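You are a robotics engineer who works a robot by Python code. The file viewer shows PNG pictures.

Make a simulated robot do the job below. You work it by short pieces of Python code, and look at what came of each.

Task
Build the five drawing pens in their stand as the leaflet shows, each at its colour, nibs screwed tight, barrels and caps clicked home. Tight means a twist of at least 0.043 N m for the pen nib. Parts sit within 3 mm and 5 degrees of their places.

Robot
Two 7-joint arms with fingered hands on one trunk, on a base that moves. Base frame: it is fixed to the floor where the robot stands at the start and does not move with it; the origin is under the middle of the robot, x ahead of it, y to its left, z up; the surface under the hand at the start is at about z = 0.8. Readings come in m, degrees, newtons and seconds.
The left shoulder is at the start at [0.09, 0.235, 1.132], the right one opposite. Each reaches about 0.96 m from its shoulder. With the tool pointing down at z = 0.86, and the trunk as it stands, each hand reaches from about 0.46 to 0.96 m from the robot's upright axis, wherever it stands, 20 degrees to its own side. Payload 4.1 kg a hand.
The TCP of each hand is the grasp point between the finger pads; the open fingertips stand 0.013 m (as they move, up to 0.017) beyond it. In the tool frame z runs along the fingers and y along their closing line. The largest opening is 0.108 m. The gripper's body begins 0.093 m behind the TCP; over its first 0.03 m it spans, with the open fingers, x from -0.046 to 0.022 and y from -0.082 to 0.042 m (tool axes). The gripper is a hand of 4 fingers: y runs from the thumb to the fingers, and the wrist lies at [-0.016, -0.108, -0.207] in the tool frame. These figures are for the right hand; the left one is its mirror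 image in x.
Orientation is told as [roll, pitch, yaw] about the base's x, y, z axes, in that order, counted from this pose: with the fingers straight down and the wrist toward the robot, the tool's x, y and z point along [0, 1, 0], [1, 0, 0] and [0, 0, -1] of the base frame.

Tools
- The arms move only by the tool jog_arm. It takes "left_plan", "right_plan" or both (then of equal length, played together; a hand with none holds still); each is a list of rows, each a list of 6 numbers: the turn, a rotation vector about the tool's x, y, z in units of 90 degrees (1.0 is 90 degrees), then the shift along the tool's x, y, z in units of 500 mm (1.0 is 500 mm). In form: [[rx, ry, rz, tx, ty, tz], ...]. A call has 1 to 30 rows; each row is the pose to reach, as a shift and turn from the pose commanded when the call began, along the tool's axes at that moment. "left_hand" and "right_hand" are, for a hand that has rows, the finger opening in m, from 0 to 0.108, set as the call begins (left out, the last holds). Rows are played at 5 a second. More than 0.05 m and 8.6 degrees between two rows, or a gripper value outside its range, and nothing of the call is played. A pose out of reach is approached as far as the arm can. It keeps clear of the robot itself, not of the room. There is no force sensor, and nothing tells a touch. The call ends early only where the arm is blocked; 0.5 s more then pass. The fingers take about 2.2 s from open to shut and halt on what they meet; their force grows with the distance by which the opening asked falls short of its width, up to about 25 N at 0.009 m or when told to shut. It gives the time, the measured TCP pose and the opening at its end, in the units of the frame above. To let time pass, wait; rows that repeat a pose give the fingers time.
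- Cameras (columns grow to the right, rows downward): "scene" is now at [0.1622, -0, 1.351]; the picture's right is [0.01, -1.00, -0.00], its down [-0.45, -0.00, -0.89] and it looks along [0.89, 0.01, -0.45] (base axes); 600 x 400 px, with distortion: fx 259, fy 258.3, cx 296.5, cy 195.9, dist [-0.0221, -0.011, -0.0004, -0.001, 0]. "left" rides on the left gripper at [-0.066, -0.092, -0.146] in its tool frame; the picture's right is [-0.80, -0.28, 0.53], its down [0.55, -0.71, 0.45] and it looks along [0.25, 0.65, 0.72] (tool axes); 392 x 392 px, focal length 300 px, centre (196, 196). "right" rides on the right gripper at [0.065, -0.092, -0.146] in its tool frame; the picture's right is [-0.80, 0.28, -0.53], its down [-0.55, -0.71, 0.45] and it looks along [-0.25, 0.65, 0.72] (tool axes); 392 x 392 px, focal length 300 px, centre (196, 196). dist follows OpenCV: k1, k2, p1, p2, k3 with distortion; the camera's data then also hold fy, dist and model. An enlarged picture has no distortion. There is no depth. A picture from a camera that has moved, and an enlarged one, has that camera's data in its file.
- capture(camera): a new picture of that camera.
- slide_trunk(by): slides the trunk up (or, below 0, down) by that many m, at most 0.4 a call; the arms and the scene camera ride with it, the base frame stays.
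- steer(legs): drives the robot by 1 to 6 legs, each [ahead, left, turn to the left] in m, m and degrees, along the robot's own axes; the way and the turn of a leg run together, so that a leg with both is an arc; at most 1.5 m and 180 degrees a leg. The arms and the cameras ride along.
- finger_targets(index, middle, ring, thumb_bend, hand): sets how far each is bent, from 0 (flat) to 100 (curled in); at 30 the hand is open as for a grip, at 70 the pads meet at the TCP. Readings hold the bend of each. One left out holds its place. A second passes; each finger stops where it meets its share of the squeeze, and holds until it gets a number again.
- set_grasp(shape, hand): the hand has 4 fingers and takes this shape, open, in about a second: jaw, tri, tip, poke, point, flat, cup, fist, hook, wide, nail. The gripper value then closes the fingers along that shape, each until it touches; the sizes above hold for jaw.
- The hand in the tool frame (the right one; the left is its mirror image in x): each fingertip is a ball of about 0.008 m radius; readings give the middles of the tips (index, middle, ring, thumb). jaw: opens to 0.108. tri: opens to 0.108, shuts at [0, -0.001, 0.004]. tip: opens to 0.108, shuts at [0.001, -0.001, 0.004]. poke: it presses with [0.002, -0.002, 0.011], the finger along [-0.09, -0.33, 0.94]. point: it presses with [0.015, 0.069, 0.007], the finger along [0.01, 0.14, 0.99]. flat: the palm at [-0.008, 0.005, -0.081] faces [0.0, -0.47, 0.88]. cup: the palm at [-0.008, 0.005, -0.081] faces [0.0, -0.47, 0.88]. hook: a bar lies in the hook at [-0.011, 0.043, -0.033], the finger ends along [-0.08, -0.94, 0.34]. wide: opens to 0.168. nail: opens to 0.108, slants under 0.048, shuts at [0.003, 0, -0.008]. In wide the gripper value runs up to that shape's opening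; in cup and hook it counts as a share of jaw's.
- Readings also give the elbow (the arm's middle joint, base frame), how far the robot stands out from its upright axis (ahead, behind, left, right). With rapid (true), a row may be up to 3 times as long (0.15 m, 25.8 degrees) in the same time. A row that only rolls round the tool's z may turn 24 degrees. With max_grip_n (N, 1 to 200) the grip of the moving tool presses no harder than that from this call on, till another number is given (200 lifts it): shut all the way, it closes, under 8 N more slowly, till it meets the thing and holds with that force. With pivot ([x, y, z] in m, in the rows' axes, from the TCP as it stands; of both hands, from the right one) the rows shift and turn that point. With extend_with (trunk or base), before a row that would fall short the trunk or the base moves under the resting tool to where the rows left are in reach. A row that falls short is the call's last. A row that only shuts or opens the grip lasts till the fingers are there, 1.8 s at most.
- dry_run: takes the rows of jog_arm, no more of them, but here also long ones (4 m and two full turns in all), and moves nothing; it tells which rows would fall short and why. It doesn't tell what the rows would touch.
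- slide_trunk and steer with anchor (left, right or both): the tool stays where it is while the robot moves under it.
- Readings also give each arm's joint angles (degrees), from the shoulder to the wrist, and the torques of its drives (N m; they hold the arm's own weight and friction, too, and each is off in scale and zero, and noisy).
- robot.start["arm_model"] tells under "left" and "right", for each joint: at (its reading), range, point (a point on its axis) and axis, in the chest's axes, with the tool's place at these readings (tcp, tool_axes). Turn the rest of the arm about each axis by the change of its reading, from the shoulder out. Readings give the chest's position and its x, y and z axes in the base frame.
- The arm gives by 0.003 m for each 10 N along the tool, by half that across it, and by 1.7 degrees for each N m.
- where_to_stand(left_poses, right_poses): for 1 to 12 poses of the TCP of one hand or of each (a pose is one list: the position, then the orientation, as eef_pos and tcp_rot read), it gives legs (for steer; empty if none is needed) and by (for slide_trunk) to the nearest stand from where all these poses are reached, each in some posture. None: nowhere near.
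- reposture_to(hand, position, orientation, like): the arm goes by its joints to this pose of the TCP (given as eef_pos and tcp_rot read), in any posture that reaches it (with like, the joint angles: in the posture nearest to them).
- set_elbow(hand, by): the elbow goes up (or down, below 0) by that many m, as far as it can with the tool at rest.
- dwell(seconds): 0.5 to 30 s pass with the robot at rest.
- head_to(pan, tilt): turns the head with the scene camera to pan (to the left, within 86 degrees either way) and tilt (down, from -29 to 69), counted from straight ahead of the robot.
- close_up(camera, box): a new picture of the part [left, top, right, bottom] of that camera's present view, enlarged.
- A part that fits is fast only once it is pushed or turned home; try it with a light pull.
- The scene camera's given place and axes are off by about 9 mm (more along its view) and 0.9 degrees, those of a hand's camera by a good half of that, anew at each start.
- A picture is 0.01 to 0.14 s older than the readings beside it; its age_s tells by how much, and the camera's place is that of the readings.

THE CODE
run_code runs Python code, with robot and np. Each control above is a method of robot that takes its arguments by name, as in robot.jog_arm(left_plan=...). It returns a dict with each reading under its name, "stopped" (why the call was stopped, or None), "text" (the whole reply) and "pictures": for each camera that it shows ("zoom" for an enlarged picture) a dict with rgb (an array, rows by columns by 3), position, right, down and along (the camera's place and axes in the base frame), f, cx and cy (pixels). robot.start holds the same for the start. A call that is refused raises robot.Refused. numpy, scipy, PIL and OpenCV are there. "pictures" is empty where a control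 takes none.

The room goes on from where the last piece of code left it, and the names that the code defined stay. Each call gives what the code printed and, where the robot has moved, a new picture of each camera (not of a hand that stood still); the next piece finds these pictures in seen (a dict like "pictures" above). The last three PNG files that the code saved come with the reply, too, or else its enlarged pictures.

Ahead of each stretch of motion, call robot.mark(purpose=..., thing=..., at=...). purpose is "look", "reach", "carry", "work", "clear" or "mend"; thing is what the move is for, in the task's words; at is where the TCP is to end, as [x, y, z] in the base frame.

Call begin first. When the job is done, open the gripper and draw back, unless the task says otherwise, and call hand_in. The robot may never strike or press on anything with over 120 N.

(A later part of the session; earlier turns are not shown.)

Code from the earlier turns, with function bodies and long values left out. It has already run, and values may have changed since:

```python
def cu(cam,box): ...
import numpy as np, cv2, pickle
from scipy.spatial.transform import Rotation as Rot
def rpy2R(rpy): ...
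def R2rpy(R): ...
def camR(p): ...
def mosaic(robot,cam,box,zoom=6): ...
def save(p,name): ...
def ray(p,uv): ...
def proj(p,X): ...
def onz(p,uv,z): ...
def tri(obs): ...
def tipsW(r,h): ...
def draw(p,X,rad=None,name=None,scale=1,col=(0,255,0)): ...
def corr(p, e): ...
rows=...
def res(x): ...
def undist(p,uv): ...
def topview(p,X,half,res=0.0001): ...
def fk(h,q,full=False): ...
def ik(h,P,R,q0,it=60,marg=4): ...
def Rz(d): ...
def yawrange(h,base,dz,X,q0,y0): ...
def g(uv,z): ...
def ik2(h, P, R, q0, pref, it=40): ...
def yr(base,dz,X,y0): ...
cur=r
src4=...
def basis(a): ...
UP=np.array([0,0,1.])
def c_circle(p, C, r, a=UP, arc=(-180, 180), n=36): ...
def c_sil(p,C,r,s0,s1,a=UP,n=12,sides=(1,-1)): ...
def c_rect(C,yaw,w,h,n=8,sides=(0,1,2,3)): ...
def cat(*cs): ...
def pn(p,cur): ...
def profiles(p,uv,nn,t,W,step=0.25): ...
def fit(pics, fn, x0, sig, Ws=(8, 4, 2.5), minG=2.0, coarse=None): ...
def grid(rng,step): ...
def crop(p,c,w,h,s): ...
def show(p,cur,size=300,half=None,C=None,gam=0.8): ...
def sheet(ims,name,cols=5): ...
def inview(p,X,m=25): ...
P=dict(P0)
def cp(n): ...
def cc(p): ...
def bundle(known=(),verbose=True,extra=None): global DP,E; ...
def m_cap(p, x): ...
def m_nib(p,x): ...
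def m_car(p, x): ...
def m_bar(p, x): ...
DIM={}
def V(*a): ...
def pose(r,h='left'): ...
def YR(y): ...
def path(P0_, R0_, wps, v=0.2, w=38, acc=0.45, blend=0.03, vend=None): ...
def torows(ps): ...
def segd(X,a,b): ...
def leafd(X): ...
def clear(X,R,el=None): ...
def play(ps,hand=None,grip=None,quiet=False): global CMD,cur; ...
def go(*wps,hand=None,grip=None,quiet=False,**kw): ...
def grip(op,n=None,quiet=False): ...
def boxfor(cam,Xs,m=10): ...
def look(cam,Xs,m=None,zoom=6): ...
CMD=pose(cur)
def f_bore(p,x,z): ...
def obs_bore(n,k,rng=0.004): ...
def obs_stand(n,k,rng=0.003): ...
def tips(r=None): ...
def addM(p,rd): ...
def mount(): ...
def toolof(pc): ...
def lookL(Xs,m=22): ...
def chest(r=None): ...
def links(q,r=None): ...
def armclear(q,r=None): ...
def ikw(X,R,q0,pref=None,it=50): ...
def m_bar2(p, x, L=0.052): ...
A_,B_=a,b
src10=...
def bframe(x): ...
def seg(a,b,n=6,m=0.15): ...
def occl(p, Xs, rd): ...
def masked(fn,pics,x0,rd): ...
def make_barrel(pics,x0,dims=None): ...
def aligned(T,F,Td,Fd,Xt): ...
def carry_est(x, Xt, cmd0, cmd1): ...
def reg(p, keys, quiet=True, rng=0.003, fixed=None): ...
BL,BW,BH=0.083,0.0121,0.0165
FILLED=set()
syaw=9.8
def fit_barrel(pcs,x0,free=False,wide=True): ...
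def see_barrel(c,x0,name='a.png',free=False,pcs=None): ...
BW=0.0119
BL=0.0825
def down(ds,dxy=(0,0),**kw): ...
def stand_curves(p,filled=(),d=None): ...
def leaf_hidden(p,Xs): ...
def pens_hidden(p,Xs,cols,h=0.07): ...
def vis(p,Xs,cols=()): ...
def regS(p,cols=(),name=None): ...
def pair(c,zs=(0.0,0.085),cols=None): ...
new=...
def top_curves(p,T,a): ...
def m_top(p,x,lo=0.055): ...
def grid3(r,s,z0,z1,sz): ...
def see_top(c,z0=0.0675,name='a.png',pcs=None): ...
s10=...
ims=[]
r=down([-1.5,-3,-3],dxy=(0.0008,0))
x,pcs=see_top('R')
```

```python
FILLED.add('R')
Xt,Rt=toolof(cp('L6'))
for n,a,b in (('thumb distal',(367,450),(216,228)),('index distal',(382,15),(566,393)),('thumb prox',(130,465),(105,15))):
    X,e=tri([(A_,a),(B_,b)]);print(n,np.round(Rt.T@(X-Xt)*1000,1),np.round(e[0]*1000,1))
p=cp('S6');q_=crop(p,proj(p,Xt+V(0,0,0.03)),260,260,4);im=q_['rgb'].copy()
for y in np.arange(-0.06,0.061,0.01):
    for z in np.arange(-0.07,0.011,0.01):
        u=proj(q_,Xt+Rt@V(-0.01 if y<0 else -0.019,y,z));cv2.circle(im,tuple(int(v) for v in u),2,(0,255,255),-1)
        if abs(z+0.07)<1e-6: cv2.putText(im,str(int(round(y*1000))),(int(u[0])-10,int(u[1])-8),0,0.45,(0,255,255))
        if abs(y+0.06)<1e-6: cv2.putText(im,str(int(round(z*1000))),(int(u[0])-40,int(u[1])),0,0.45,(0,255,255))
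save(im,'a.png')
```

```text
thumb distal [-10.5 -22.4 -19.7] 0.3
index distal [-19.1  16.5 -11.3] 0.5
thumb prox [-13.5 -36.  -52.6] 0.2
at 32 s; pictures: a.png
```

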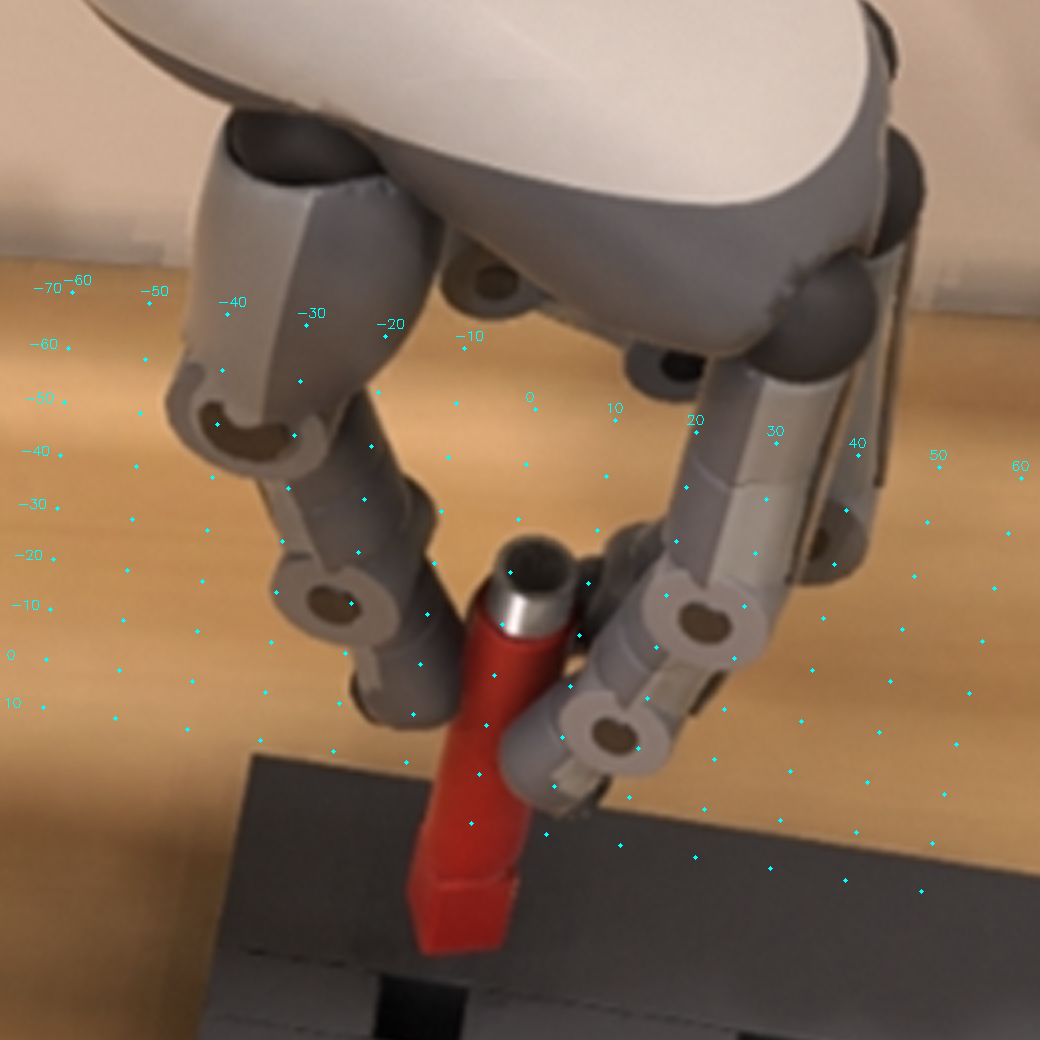

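```python
src15=r'''
def dry(ps):
    t=robot.dry_run(left_plan=[[float(v) for v in r_] for r_ in torows(ps[:30])])['text'];return t.split('\n')[0] if t.startswith('every row') else t
def simq(ps,every=3):
    q=np.array(cur['left_joint angles']);out=[]
    for X,R in ps:
        q,ok=ikw(X,R,q,it=14);out.append((ok,np.round(q).astype(int).tolist(),round(min(armclear(q)),3)))
    return out
'''
open('h.py','a').write(src15); exec(src15)
robot.mark(purpose='clear',thing='red pen barrel',at=[0.935,-0.23,0.935])
r=grip(0.024)
r=go((CMD[0]+V(0,0,0.03),CMD[1]),(CMD[0]+V(-0.005,0.01,0.065),-90),v=0.15)
robot.mark(purpose='reach',thing='white pen barrel',at=[*P['bW'][:2],0.872])
cur=robot.set_grasp(shape='tip',hand='left');print(cur['left_fingertips'],cur['left_opening'])
x,pcs=see_top('R')
hov=P['bW'].copy();hov[2]=0.918
ps=path(*CMD,[(hov+V(0,0,0.022),YR(-73.6)),(hov,YR(-73.6))],blend=0.02)
print(len(ps),dry(ps));print(*simq(ps)[::2],sep='\n')
```

```text
t 33.9 open 0.0254 bend [61.0, 61.0, 95.0, 61.0] tips [[-8.9, 19.6, 3.7], [9.8, 20.5, 4.2], [0.9, -19.5, 3.4]] err [-1.7 -0.7 -0.5]
t 35.9 cmd [ 0.9319 -0.219   0.9374] err mm [-2.3  0.2 -0.3] rot [-0.1, -0.2, -90.1] open 0.0247 elb [0.6681, 0.0865, 1.2347] q [61, 53, -68, 88, 107, -54, -50] clr 0.194  
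[[-0.0012, 0.0611, 0.0032], [0.0102, -0.004, -0.0479], [0.0271, -0.0064, -0.0594], [0.0072, -0.0599, 0.0029]] 0.1056
reg left 200 0.98 0.12 shift [ 0.   0.6 -0.7] turn [-0.05 -0.08  0.06]
reg scene 139 1.0 0.12 shift [ 0.6  0.1 -0.4] turn [ 0.06 -0.06  0.02]
top-hole mm [-1.39  0.08 67.25] tilt [-0.55 -0.48] 0.8 0.45 top in tool [ 0.8 13.2 41.7] tool-cmd [-1.2 -0.2  1.3] tips [[-1.2, 61.1, 3.2], [10.2, -4.0, -47.9], [7.2, -59.9, 2.9]]
14 every row is in reach
(np.True_, [60, 53, -66, 88, 106, -55, -51], np.float64(0.204))
(np.True_, [55, 61, -63, 94, 106, -54, -51], np.float64(0.226))
(np.True_, [48, 70, -59, 99, 109, -53, -54], np.float64(0.267))
(np.True_, [40, 78, -54, 100, 113, -53, -59], np.float64(0.319))
(np.True_, [32, 84, -47, 99, 119, -54, -67], np.float64(0.379))
(np.True_, [22, 88, -40, 95, 126, -56, -75], np.float64(0.442))
(np.True_, [15, 86, -32, 92, 124, -58, -77], np.float64(0.468))
at 37 s; pictures: scene, left, a.png
```

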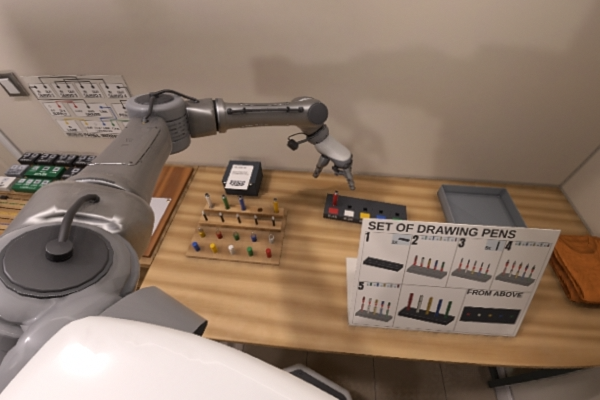

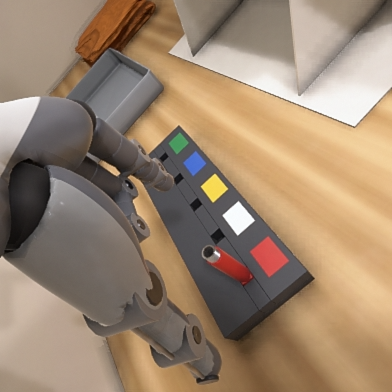

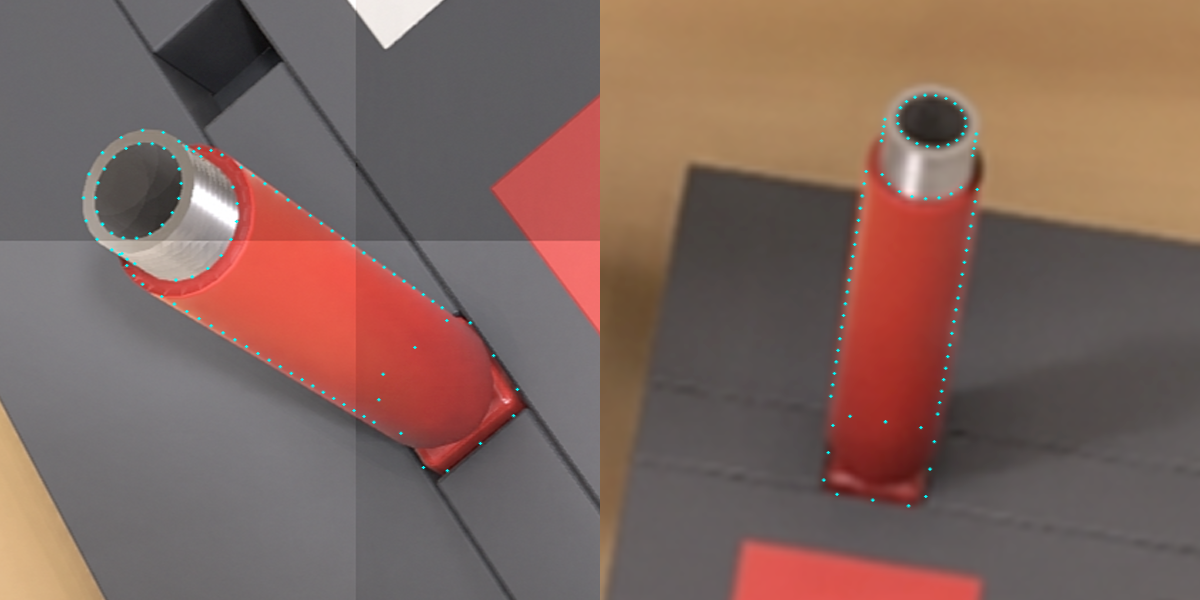

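```python
src16=r'''
RYAW=16.4
def rack_curves(p,keys):
    cs=[]
    for k in keys:
        if k[0]=='b': cs+=top_curves(p,P[k],UP)+[c_sil(p,P[k],0.0068,-0.05,-0.011,n=8)]
        elif k[0]=='c': cs.append(m_car(p,[P[k][0],P[k][1],P[k][2]-0.0085,P[k][2],0.00375,0.00255]))
        elif k[0]=='n': cs.append(m_nib(p,[P[k][0],P[k][1],P[k][2]-0.025,P[k][2],0.008,0.0052]))
        elif k[0]=='k': cs.append(m_cap(p,[P[k][0],P[k][1],P[k][2]-0.0353,P[k][2],0.0075]))
    return cat(*cs)
def regR(p,keys,name=None):
    p0=cc(p);c_=rack_curves(p0,keys);m=vis(p0,c_[0]);Xs,Ts=c_[0][m],c_[1][m];o=p0['position'];Rc=camR(p0)
    def fn(pp,x):
        Rm=Rot.from_rotvec(x[3:]).as_matrix();return (Xs-o)@Rm.T+o+x[:3],Ts@Rm.T
    x,inf=fit([p0],fn,np.zeros(6),[.0015]*3+[.002]*3,Ws=(6,4,2.5,2),coarse=grid(0.0032,0.0004),minG=1.5)
    Rm=Rot.from_rotvec(x[3:]).as_matrix();q=dict(p0);q['position']=o-Rm.T@x[:3];q['right'],q['down'],q['along']=(Rm.T@Rc).T
    print('regR',len(Xs),inf['inl'],inf['med'],'shift',np.round((fn(p0,x)[0].mean(0)-Xs.mean(0))*1000,1),'turn',np.round(np.degrees(x[3:]),2))
    if name: save(show(q,(Xs,Ts),900),name)
    return q
INRACK=set(k for r_ in 'bcnk' for k in rows[r_])
def see_rack(k,name='a.png',dist=0.085):
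    keys=[j for j in INRACK if np.linalg.norm((P[j]-P[k])[:2])<dist]
    p=lookL([P[j] for j in keys]+[P[j]-V(0,0,0.04) for j in keys],18);q=regR(p,keys,name);Xt,Rt=toolof(q)
    print(k,'in tool',np.round(Rt.T@(P[k]-Xt)*1000,1),'tool-cmd',np.round((Xt-CMD[0])*1000,1),'rpy',np.round(R2rpy(Rt),2),'tips',np.round(np.array(cur['left_fingertips'])[[0,3]]*1000,1).tolist())
    return Xt,Rt,q
'''
open('h.py','a').write(src16); exec(src16)
INRACK.discard('bR')
# carry the rack's other parts along with the latest map shift
dsh=P['bB']-V(DIM['bB'][0],DIM['bB'][1],DIM['bB'][3]);print(dsh)
for k in DIM:
    if k[0]!='b': P[k]=V(DIM[k][0],DIM[k][1],DIM[k][3])+dsh
r=play(ps,hand=0.026)
Xt,Rt,q_=see_rack('bW',dist=0.125)
```

```text
[-0.0011 -0.0006  0.0003]
t 40.7 cmd [0.7704 0.1533 0.918 ] err mm [-1.2  0.4 -0.1] rot [0.0, -0.3, -73.4] open 0.0249 elb [0.4645, 0.2464, 1.3123] q [29, 91, -55, 92, 135, -51, -85] clr 0.463  
regR 382 0.79 0.46 shift [-0.7  1.2 -0.4] turn [-0.05  0.1   0.01]
bW in tool [ 1.8 -1.1 25.9] tool-cmd [-1.4 -1.5  0.4] rpy [  0.05  -0.24 -73.46] tips [[0.0, 19.8, 3.7], [1.4, -22.2, 2.0]]
at 41 s; pictures: scene, left, a.png
```

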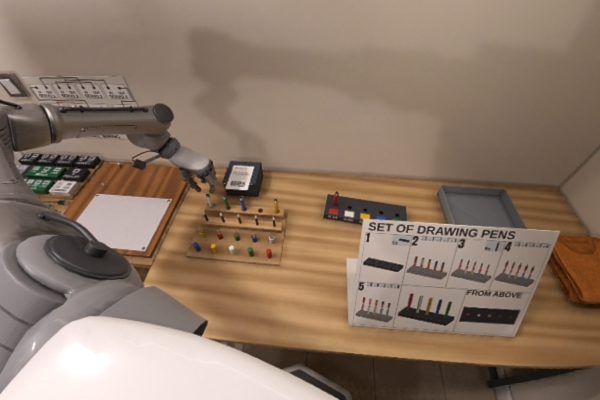

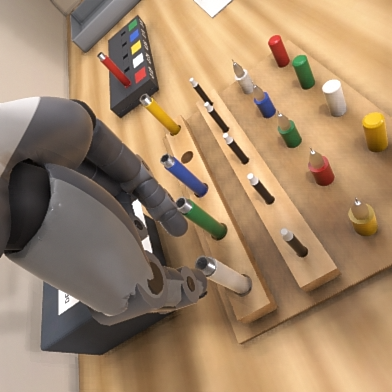

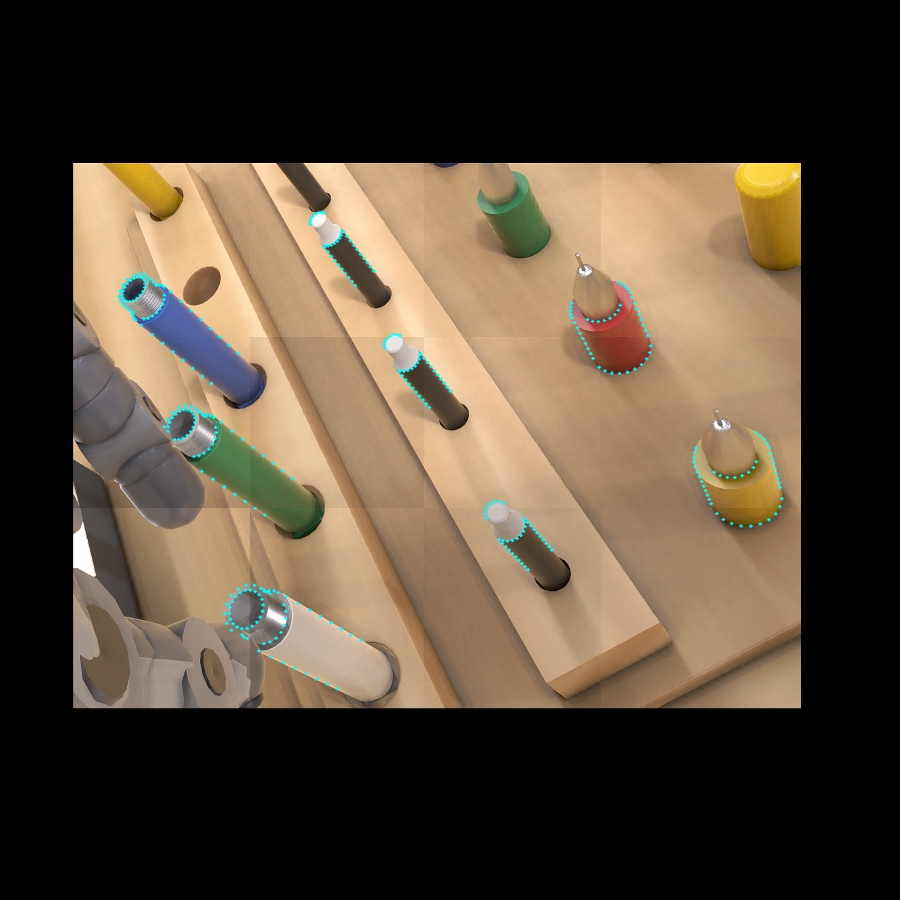

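```python
AIM=V(-0.0008,-0.001,0)
def reach_down(k,Xt,z,aim=None,v=0.1):
    aim=AIM if aim is None else aim
    off=Xt-CMD[0];t=P[k]-CMD[1]@aim;t[2]=z;t=t-off
    mid=t.copy();mid[2]=CMD[0][2]-0.012
    return go((mid,CMD[1]),(t,CMD[1]),v=v,blend=0.008)
r=reach_down('bW',Xt,0.872)
Xt,Rt,q_=see_rack('bW',dist=0.125)
q2=crop(q_,proj(q_,Xt),700,700,1.2);save(draw(q2,tips(),0.007),'a.png')
```

```text
t 41.8 cmd [0.7729 0.154  0.8716] err mm [-3.   0.3 -0.5] rot [-0.1, -0.3, -73.4] open 0.0249 elb [0.4762, 0.2417, 1.2829] q [29, 86, -57, 86, 134, -50, -88] clr 0.47  
regR 355 0.72 0.56 shift [-0.1  1.6 -0.5] turn [0.01 0.1  0.07]
bW in tool [ -0.6  -0.4 -20.9] tool-cmd [-1.7 -1.1  0.1] rpy [ -0.03  -0.33 -73.46] tips [[0.0, 19.8, 3.7], [1.4, -22.2, 2.0]]
at 42 s; pictures: scene, left, a.png
```

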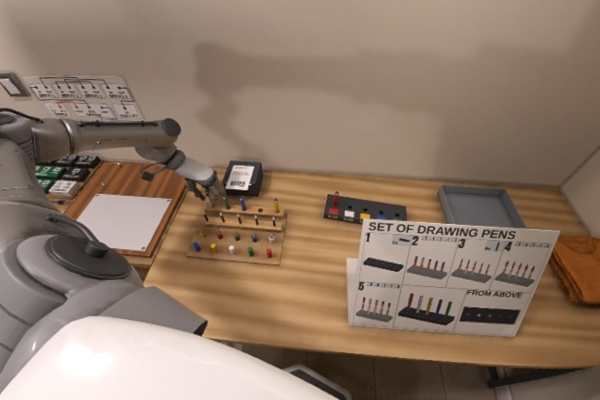

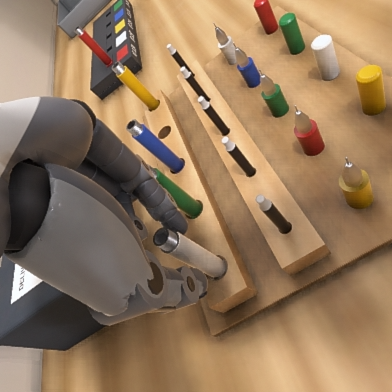

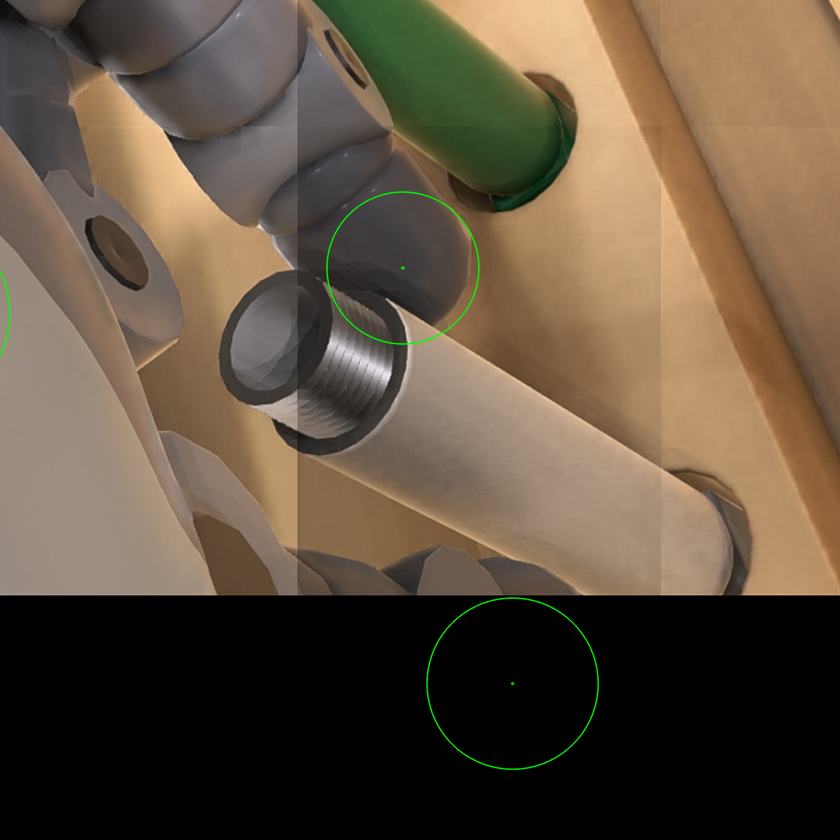

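```python
src17=r'''
def in_rack_grip(k,name='a.png'):
    keys=[j for j in INRACK if j!=k and np.linalg.norm((P[j]-P[k])[:2])<0.125]
    Xn=pose(cur)[0]
    p=lookL([P[j] for j in keys]+[P[j]-V(0,0,0.04) for j in keys]+[P[k],P[k]-V(0,0,0.06)],30);q=regR(p,keys);Xt,Rt=toolof(q)
    s=cc(look('scene',[P[k]+V(0,0,0.02),P[k]-V(0,0,0.06)]));pcs=[q,s]
    x=V(*P[k],0,0)
    for Ws,co in (((6,4),grid(0.003,0.0004)),((3,2,2),None)):
        fn=masked(m_top,pcs,x,cur);x,inf=fit(pcs,fn,x,[.002,.002,.0005,.03,.03],Ws=Ws,coarse=co)
    print('moved',np.round(Rt.T@(x[:3]-P[k])*1000,1),'tilt',np.round(np.degrees(x[3:5]),2),inf['inl'],'top in tool',np.round(Rt.T@(x[:3]-Xt)*1000,1))
    save(np.hstack([show(p,fn(p,x),600) for p in pcs]),name)
'''
open('h.py','a').write(src17); exec(src17)
r=grip(0.0,18)
in_rack_grip('bW')
```

```text
t 43.3 open 0.0113 bend [67.0, 96.0, 98.0, 66.0] tips [[-0.8, 10.8, 4.1], [9.0, -3.2, -56.7], [-0.5, -13.1, 3.1]] err [-2.8  0.5 -0.5]
regR 297 0.77 0.5 shift [-0.1  1.6 -0.3] turn [0.07 0.13 0.07]
moved [-3.5 -1.3 -0.5] tilt [-1.59 -0.15] 0.61 top in tool [ -4.1  -1.6 -21.6]
at 43 s; pictures: scene, left, a.png
```

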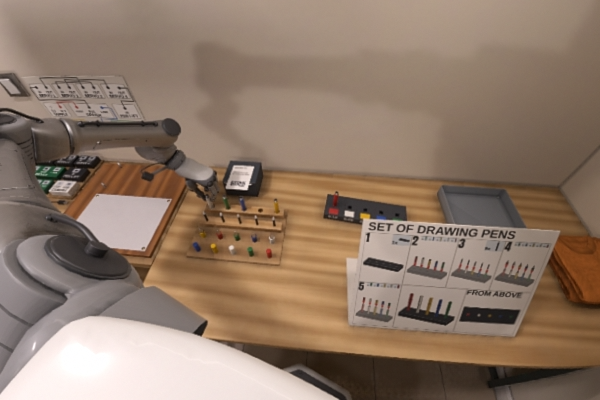

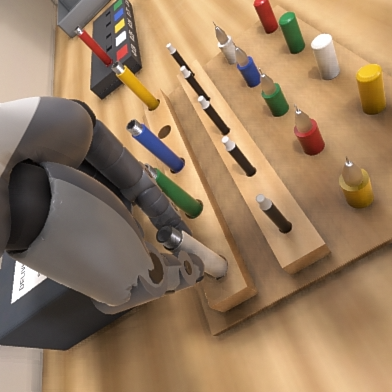

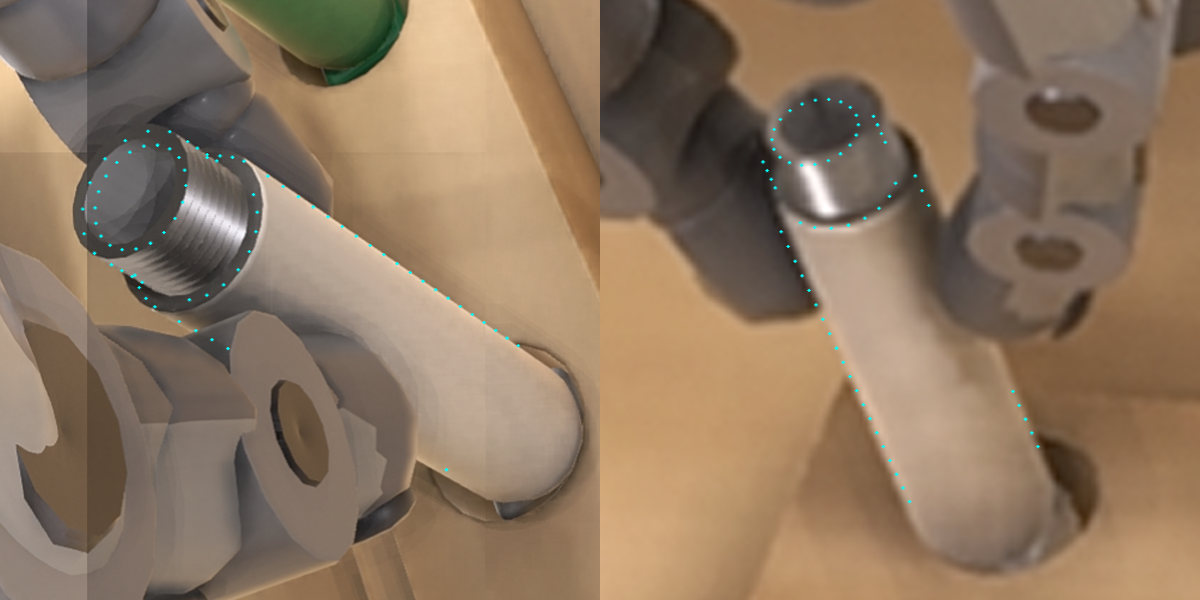

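```python
robot.mark(purpose='carry',thing='white pen barrel',at=[*P['hW'][:2],0.875])
r=down([-1,-3,-6,-8]);print(r['left_fingertips'],r['left_bend'])
k='bW';keys=[j for j in INRACK if j!=k and np.linalg.norm((P[j]-P[k])[:2])<0.125]
p=lookL([P[j] for j in keys]+[P[j]-V(0,0,0.04) for j in keys]+[P[k]+V(0,0,0.02),P[k]-V(0,0,0.06),*tips()[[0,3]]],34);q_=regR(p,keys);Xt,Rt=toolof(q_)
s=cc(look('scene',[P[k]+V(0,0,0.03),P[k]-V(0,0,0.06)]))
A_=crop(q_,proj(q_,Xt-V(0,0,0.005)),640,640,1.25);B_=crop(s,proj(s,Xt-V(0,0,0.005)),200,200,4)
save(np.hstack([A_['rgb'],B_['rgb']]),'a.png')
```

```text
t 44.5 cmd [0.7729 0.154  0.8796] err mm [-2.1  0.6  0.2] rot [0.0, -0.3, -73.4] open 0.0113 elb [0.4765, 0.2432, 1.2875] q [29, 87, -57, 87, 134, -50, -87] clr 0.469  
[[-0.0018, 0.011, 0.0036], [0.0092, -0.0027, -0.0647], [0.0269, -0.0051, -0.0707], [-0.0005, -0.0131, 0.0031]] [67.0, 100.0, 100.0, 66.0]
regR 301 0.79 0.51 shift [-0.4  1.5  0.6] turn [-0.    0.1   0.09]
at 45 s; pictures: scene, left, a.png
```

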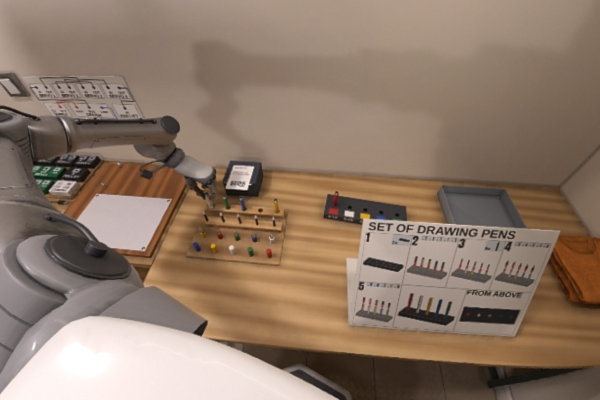

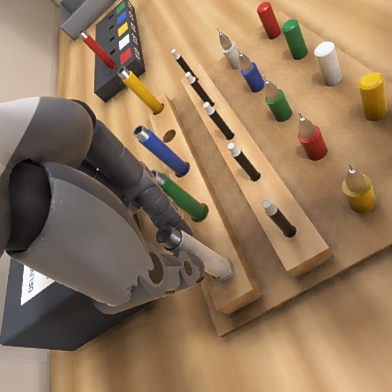

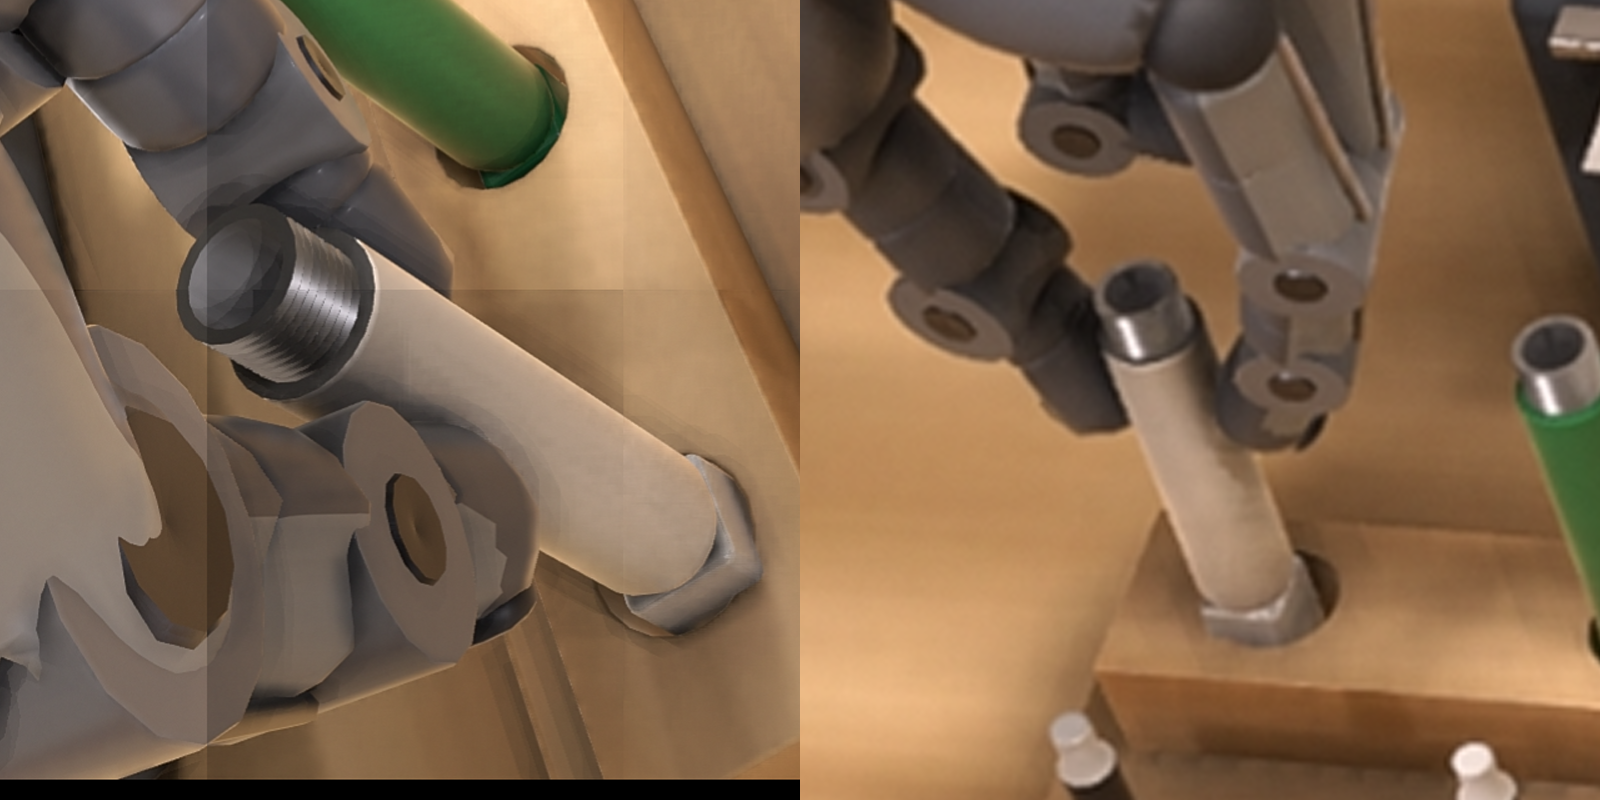

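```python
src18=r'''
def see_barrel(c,x0,name='a.png',free=False,pcs=None):
    pcs=pcs or pair(c,zs=(0,0.105))
    x=V(*x0[:6],BL,BW,BH)
    # coarse search over foot offset and twist
    best=None
    for dy in (0,-8,8):
        xx=x.copy();xx[5]+=dy
        xx,inf,fn=fit_barrel(pcs,xx,free)
        sc=inf['inl']-0.1*inf['med']
        if best is None or sc>best[0]+0.01: best=(sc,xx,inf,fn)
        if inf['inl']>0.85: break
    sc,x,inf,fn=best
    T,F=bframe(x);foot=T-F[:,2]*x[6];Xt,Rt=toolof(pcs[0])
    print('foot-hole mm',np.round(Rz(syaw).T@(foot-P['h'+c])*1000,2),'tilt',np.round(np.degrees(x[3:5]),2),'yaw',round(x[5],1),'dims',np.round(x[6:]*1000,2),inf['inl'],inf['med'])
    print(' in tool: top',np.round(Rt.T@(T-Xt)*1000,1),'foot',np.round(Rt.T@(foot-Xt)*1000,1),'tool-cmd',np.round((Xt-CMD[0])*1000,1),'tips',np.round(np.array(cur['left_fingertips'])[[0,3]]*1000,1).tolist())
    ims=[show(p,cat(fn(p,x),c_rect(P['h'+c],syaw,0.013,0.013,n=4)),700) for p in pcs];save(np.hstack(ims),name)
    return x[:6],Xt,pcs
def guess_barrel(top,foot,yaw):
    X,R=pose(cur);T=X+R@top;a=R@(top-foot);return V(*T,a[0]/a[2],a[1]/a[2],yaw)
OFF=V(-0.0017,-0.0012,0.0005)
'''
open('h.py','a').write(src18); exec(src18)
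INRACK.discard('bW');BL=0.0823;BW=0.0118
hov=P['hW']+V(0,0,0.074)-OFF+Rz(9.8)@V(0.002,0,0)
X0_=CMD[0].copy();X0_[2]=0.975
ps=path(*CMD,[(X0_,YR(-73.6)),(V(hov[0],hov[1],0.975),YR(-80.2)),(hov,YR(-80.2))],blend=0.03)
print(len(ps),dry(ps))
r=play(ps)
x,Xt,pcs=see_barrel('W',guess_barrel(V(-0.0038,-0.001,-0.021),V(-0.001,-0.001,0.0615),9.8))
```

```text
19 every row is in reach
t 49.0 cmd [ 0.9451 -0.2819  0.9032] err mm [-1.3 -1.7  1.7] rot [0.0, 0.0, -80.4] open 0.0001 elb [0.6875, 0.0456, 1.2082] q [60, 46, -70, 86, 94, -46, -33] clr 0.155  
reg left 182 0.98 0.17 shift [ 0.5  0.4 -1.5] turn [-0.01 -0.11  0.02]
reg scene 139 0.99 0.13 shift [ 0.7  0.  -0.5] turn [ 0.02 -0.05  0.  ]
foot-hole mm [ 0.59  1.17 14.44] tilt [-2.41 -0.56] yaw 11.7 dims [82.3 11.8 16.5] 0.29 0.52
 in tool: top [ -5.1  -1.1 -20.6] foot [-1.4 -1.3 61.6] tool-cmd [-1.6 -1.3  2.5] tips [[-2.1, 3.0, 4.2], [-1.5, -6.3, 2.6]]
at 49 s; pictures: scene, left, a.png
```

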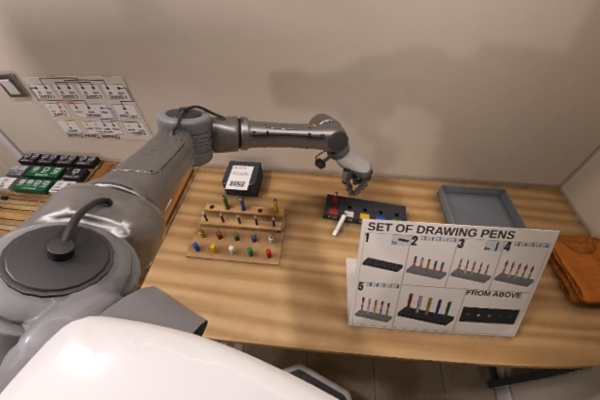

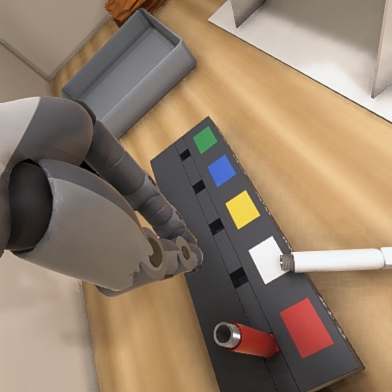

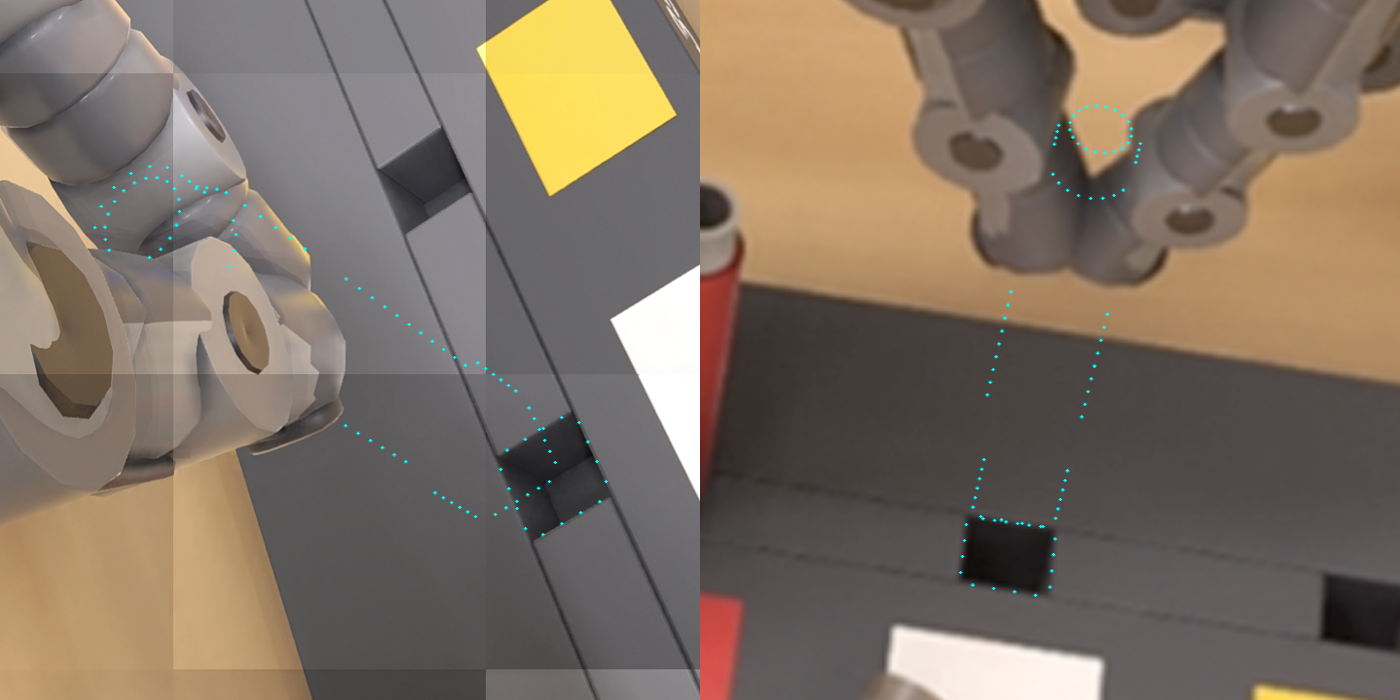

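```python
s=regS(look('scene',[P['hR']+V(0.05,0.04,0.07),P['hG'],V(0.8,-0.25,0.8)],10),'R')
pl=mosaic(robot,'left',[190,150,392,392]);pl['rd']=cur;pl=regS(pl,'R')
save(cv2.resize(s['rgb'],None,fx=2,fy=2,interpolation=cv2.INTER_CUBIC),'a.png');save(pl,'b.png')
```

```text
reg scene 142 0.97 0.11 shift [ 0.9  0.1 -0.6] turn [ 0.02 -0.05  0.  ]
reg left 137 0.94 0.16 shift [ 0.5  1.2 -1.9] turn [0.05 0.04 0.07]
at 49 s; pictures: a.png, b.png
```

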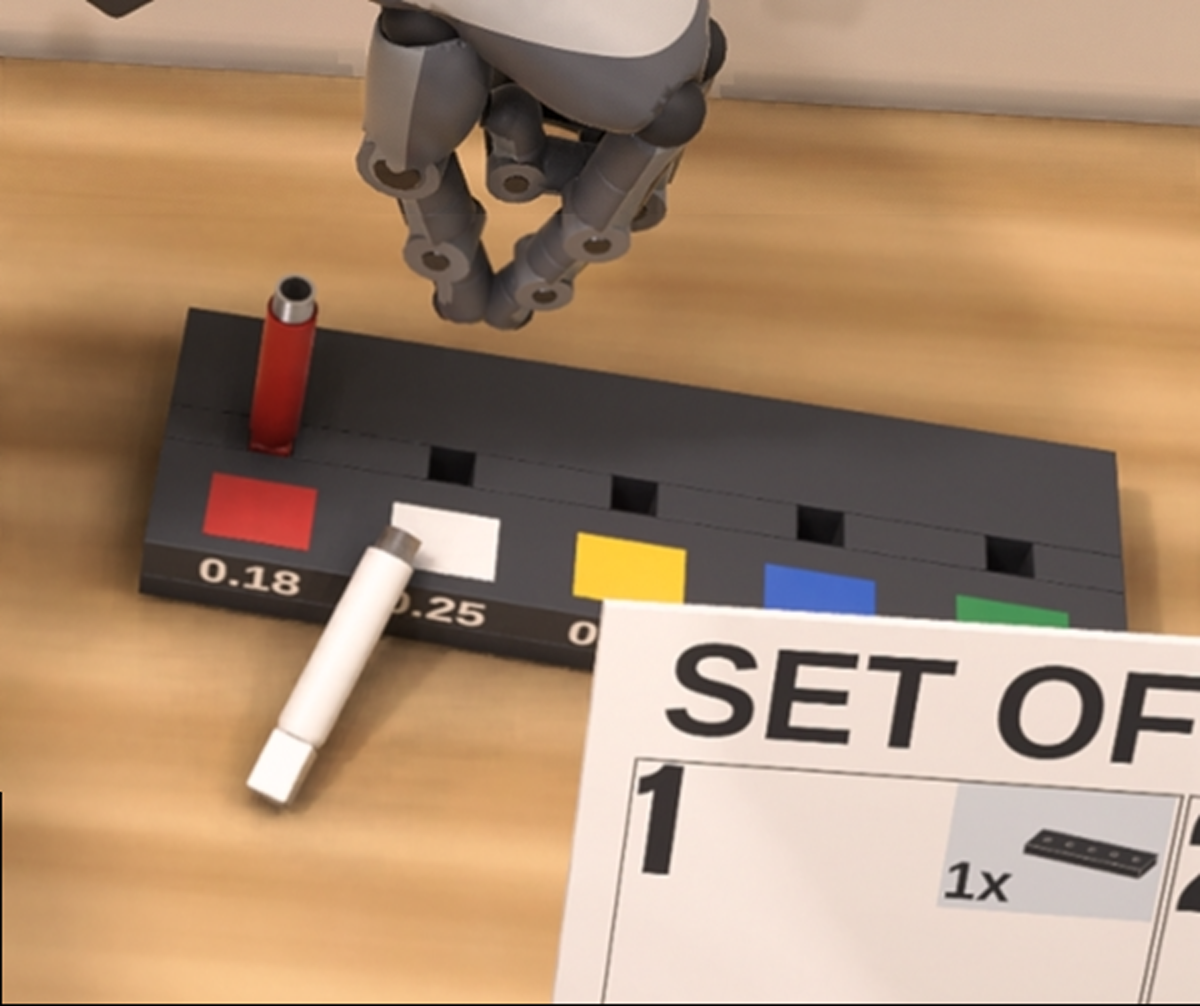

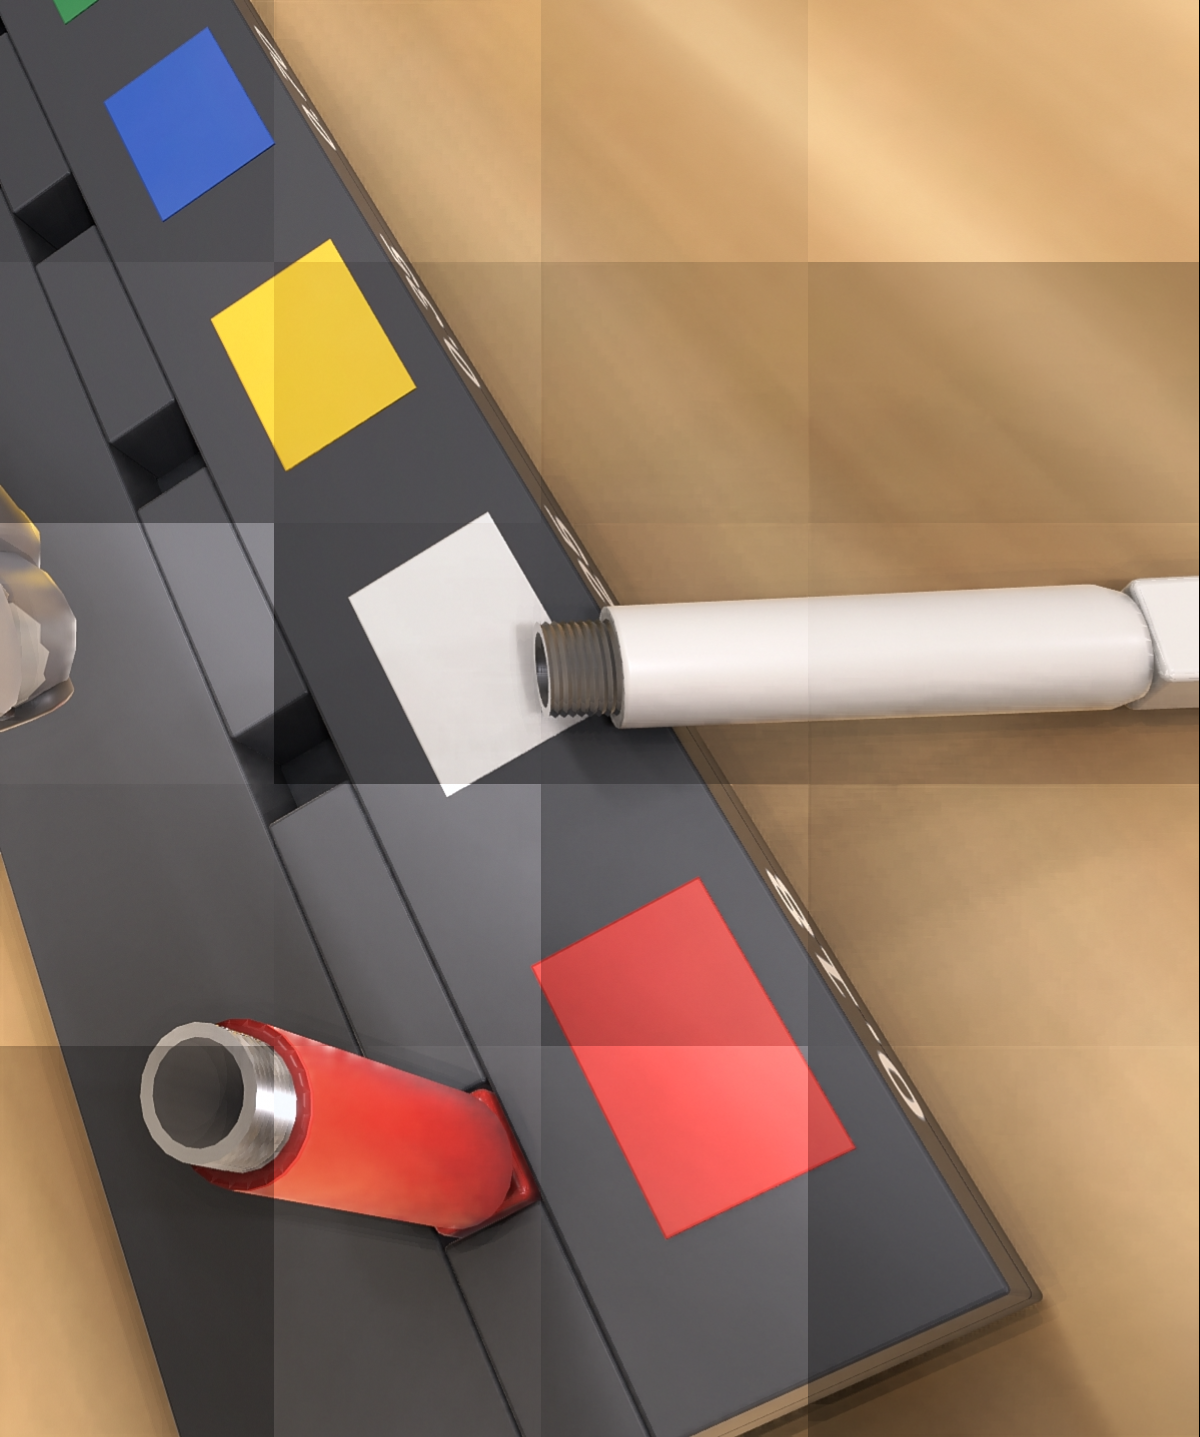

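```python
a1,e1=tri([(pl,(613,667)),(s,(392/2,557/2))]);a2,e2=tri([(pl,(1138,645)),(s,(299/2,735/2))]);print(a1,e1,a2,e2,np.linalg.norm(a1-a2))
ax=(a1-a2)/np.linalg.norm(a1-a2);T=a1+ax*0.008
def m_ly(p,x):
    T=V(*x[:3]);el,az=x[3],x[4];a=V(np.cos(el)*np.cos(az),np.cos(el)*np.sin(az),np.sin(el))
    cs=[c_sil(p,T,x[5],-0.058,-0.011,a,n=20),c_sil(p,T,0.0054,-0.006,-0.001,a,n=4),c_circle(p,T-a*0.008,0.0067,a,arc=(-70,70),n=8)]
    return cat(*cs)
x,inf=fit([pl,s],m_ly,[*T,np.arcsin(ax[2]),np.arctan2(ax[1],ax[0]),0.0068],[.002,.002,.002,.05,.05,.0003],Ws=(8,5,3,2))
print(x,np.degrees(x[3:5]),inf['inl'],inf['med']);save(np.hstack([show(p,m_ly(p,x),700) for p in (pl,s)]),'a.png')
Tw=x[:3];aw=V(np.cos(x[3])*np.cos(x[4]),np.cos(x[3])*np.sin(x[4]),np.sin(x[3]));print(Tw,aw,Tw-aw*0.0823)
def handcaps(tp):
    caps=[]
    for i,sg in ((0,1),(1,1),(3,-1)):
        t=np.array(tp[i]);f=abs(t[1])-0.010
        if i==3: k1=V(t[0]+0.001,t[1]-0.0125+0.1*f,-0.0197);k2=V(0,t[1]-0.026+0.4*f,-0.0526);k3=V(0.003,-0.035,-0.09);rs=(0.009,0.0125,0.019)
        else: k1=V(t[0],t[1]+0.0065-0.1*f,-0.0113);k2=V(t[0],t[1]+0.015-0.35*f,-0.033);k3=V(t[0],0.028,-0.075);rs=(0.0085,0.010,0.010)
        caps+=[(t,k1,rs[0]),(k1,k2,rs[1]),(k2,k3,rs[2])]
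    caps+=[(V(0.028,0.03,-0.075),V(0.028,0.033,-0.038),0.01),(V(0.028,0.033,-0.038),V(0.027,-0.005,-0.05),0.01)]
    return caps
def handclear(X,R,tp,obst):
    out=[]
    for a,b,r_ in handcaps(tp):
        for t in np.linspace(0,1,6):
            c=X+R@(a+t*(b-a));out.append([f(c)-r_ for f in obst])
    return np.round(np.min(out,0)*1000,1)
def d_red(c): return segd(c,P['hR'],P['hR']+V(0,0,0.0675))-0.007
def d_stand(c):
    q=np.abs(Rz(syaw).T@(c-P['hY']+V(0,0,0.0125)))-V(0.045,0.135,0.0125);return np.linalg.norm(np.maximum(q,0))+min(q.max(),0)
d_table=lambda c:c[2]-0.8045
tp_open=[[-0.01,0.021,0.004],[0.0103,0.021,0.004],None,[0.001,-0.022,0.003]]
azw=np.degrees(x[4])
for s_ in (0.025,0.032,0.04):
    for al in (0,10,20,30):
        G=Tw-aw*s_;yv=Rz(azw-90)@V(1,0,0);R=Rot.from_rotvec(yv*np.radians(al)*-1).as_matrix()@YR(azw-90)
        if (R@V(0,0,-1))@V(aw[0],aw[1],0)<0: R=Rot.from_rotvec(yv*np.radians(al)).as_matrix()@YR(azw-90)
        X=G-R@V(0,0.001,0.003);qq,ok=ikw(X,R,cur['left_joint angles'])
        print(s_,al,'beta',round(np.degrees(np.arccos(aw@(R@V(0,0,-1)))),1),np.round(G,3),handclear(X,R,tp_open,[d_red,d_stand,d_table]),ok,np.round(qq),round(min(armclear(qq)),3))
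```

```text
[ 0.8962 -0.2768  0.8387] [np.float64(0.0005434906499433505), np.float64(0.0005434906499431722)] [ 0.8449 -0.2671  0.8164] [np.float64(0.0010344542266972718), np.float64(0.0010344542266973414)] 0.05679573795991725
[ 0.9033 -0.2779  0.8417  0.4383 -0.1812  0.007 ] [ 25.115  -10.3839] 0.96 0.11
[ 0.9033 -0.2779  0.8417] [ 0.8906 -0.1632  0.4244] [ 0.83   -0.2645  0.8068]
0.025 0 beta 64.9 [ 0.881 -0.274  0.831] [17.2 -4.8 17.1] True [ 54.  42. -69.  84. 100. -53. -59.] 0.131
0.025 10 beta 54.9 [ 0.881 -0.274  0.831] [ 5.3 -4.8 15.4] True [ 56.  37. -66.  72. 107. -65. -61.] 0.162
0.025 20 beta 44.9 [ 0.881 -0.274  0.831] [-6.5 -4.8 13.7] True [ 59.  30. -64.  56. 112. -76. -64.] 0.191
0.025 30 beta 34.9 [ 0.881 -0.274  0.831] [-14.8  -4.8  12.1] True [ 63.  13. -48.  21. 100. -95. -75.] 0.134
0.032 0 beta 64.9 [ 0.875 -0.273  0.828] [23.2  0.5 14.2] True [ 53.  43. -69.  85. 100. -52. -58.] 0.127
0.032 10 beta 54.9 [ 0.875 -0.273  0.828] [10.7 -0.3 12.4] True [ 55.  38. -66.  73. 106. -64. -61.] 0.157
0.032 20 beta 44.9 [ 0.875 -0.273  0.828] [-1.9 -1.1 10.7] True [ 58.  31. -64.  58. 112. -75. -63.] 0.189
0.032 30 beta 34.9 [ 0.875 -0.273  0.828] [-12.1  -2.2   9.1] True [ 63.  18. -61.  30. 113. -90. -71.] 0.156
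0.04 0 beta 64.9 [ 0.868 -0.271  0.825] [30.3  6.4 10.8] True [ 53.  44. -69.  86.  99. -51. -57.] 0.122
0.04 10 beta 54.9 [ 0.868 -0.271  0.825] [17.   4.9  9. ] True [ 55.  38. -67.  75. 106. -63. -60.] 0.151
0.04 20 beta 44.9 [ 0.868 -0.271  0.825] [3.1 3.  7.3] True [ 57.  32. -65.  60. 111. -74. -63.] 0.185
0.04 30 beta 34.9 [ 0.868 -0.271  0.825] [-8.7  0.8  5.7] True [ 61.  21. -63.  36. 114. -88. -69.] 0.17
at 49 s; pictures: a.png
```

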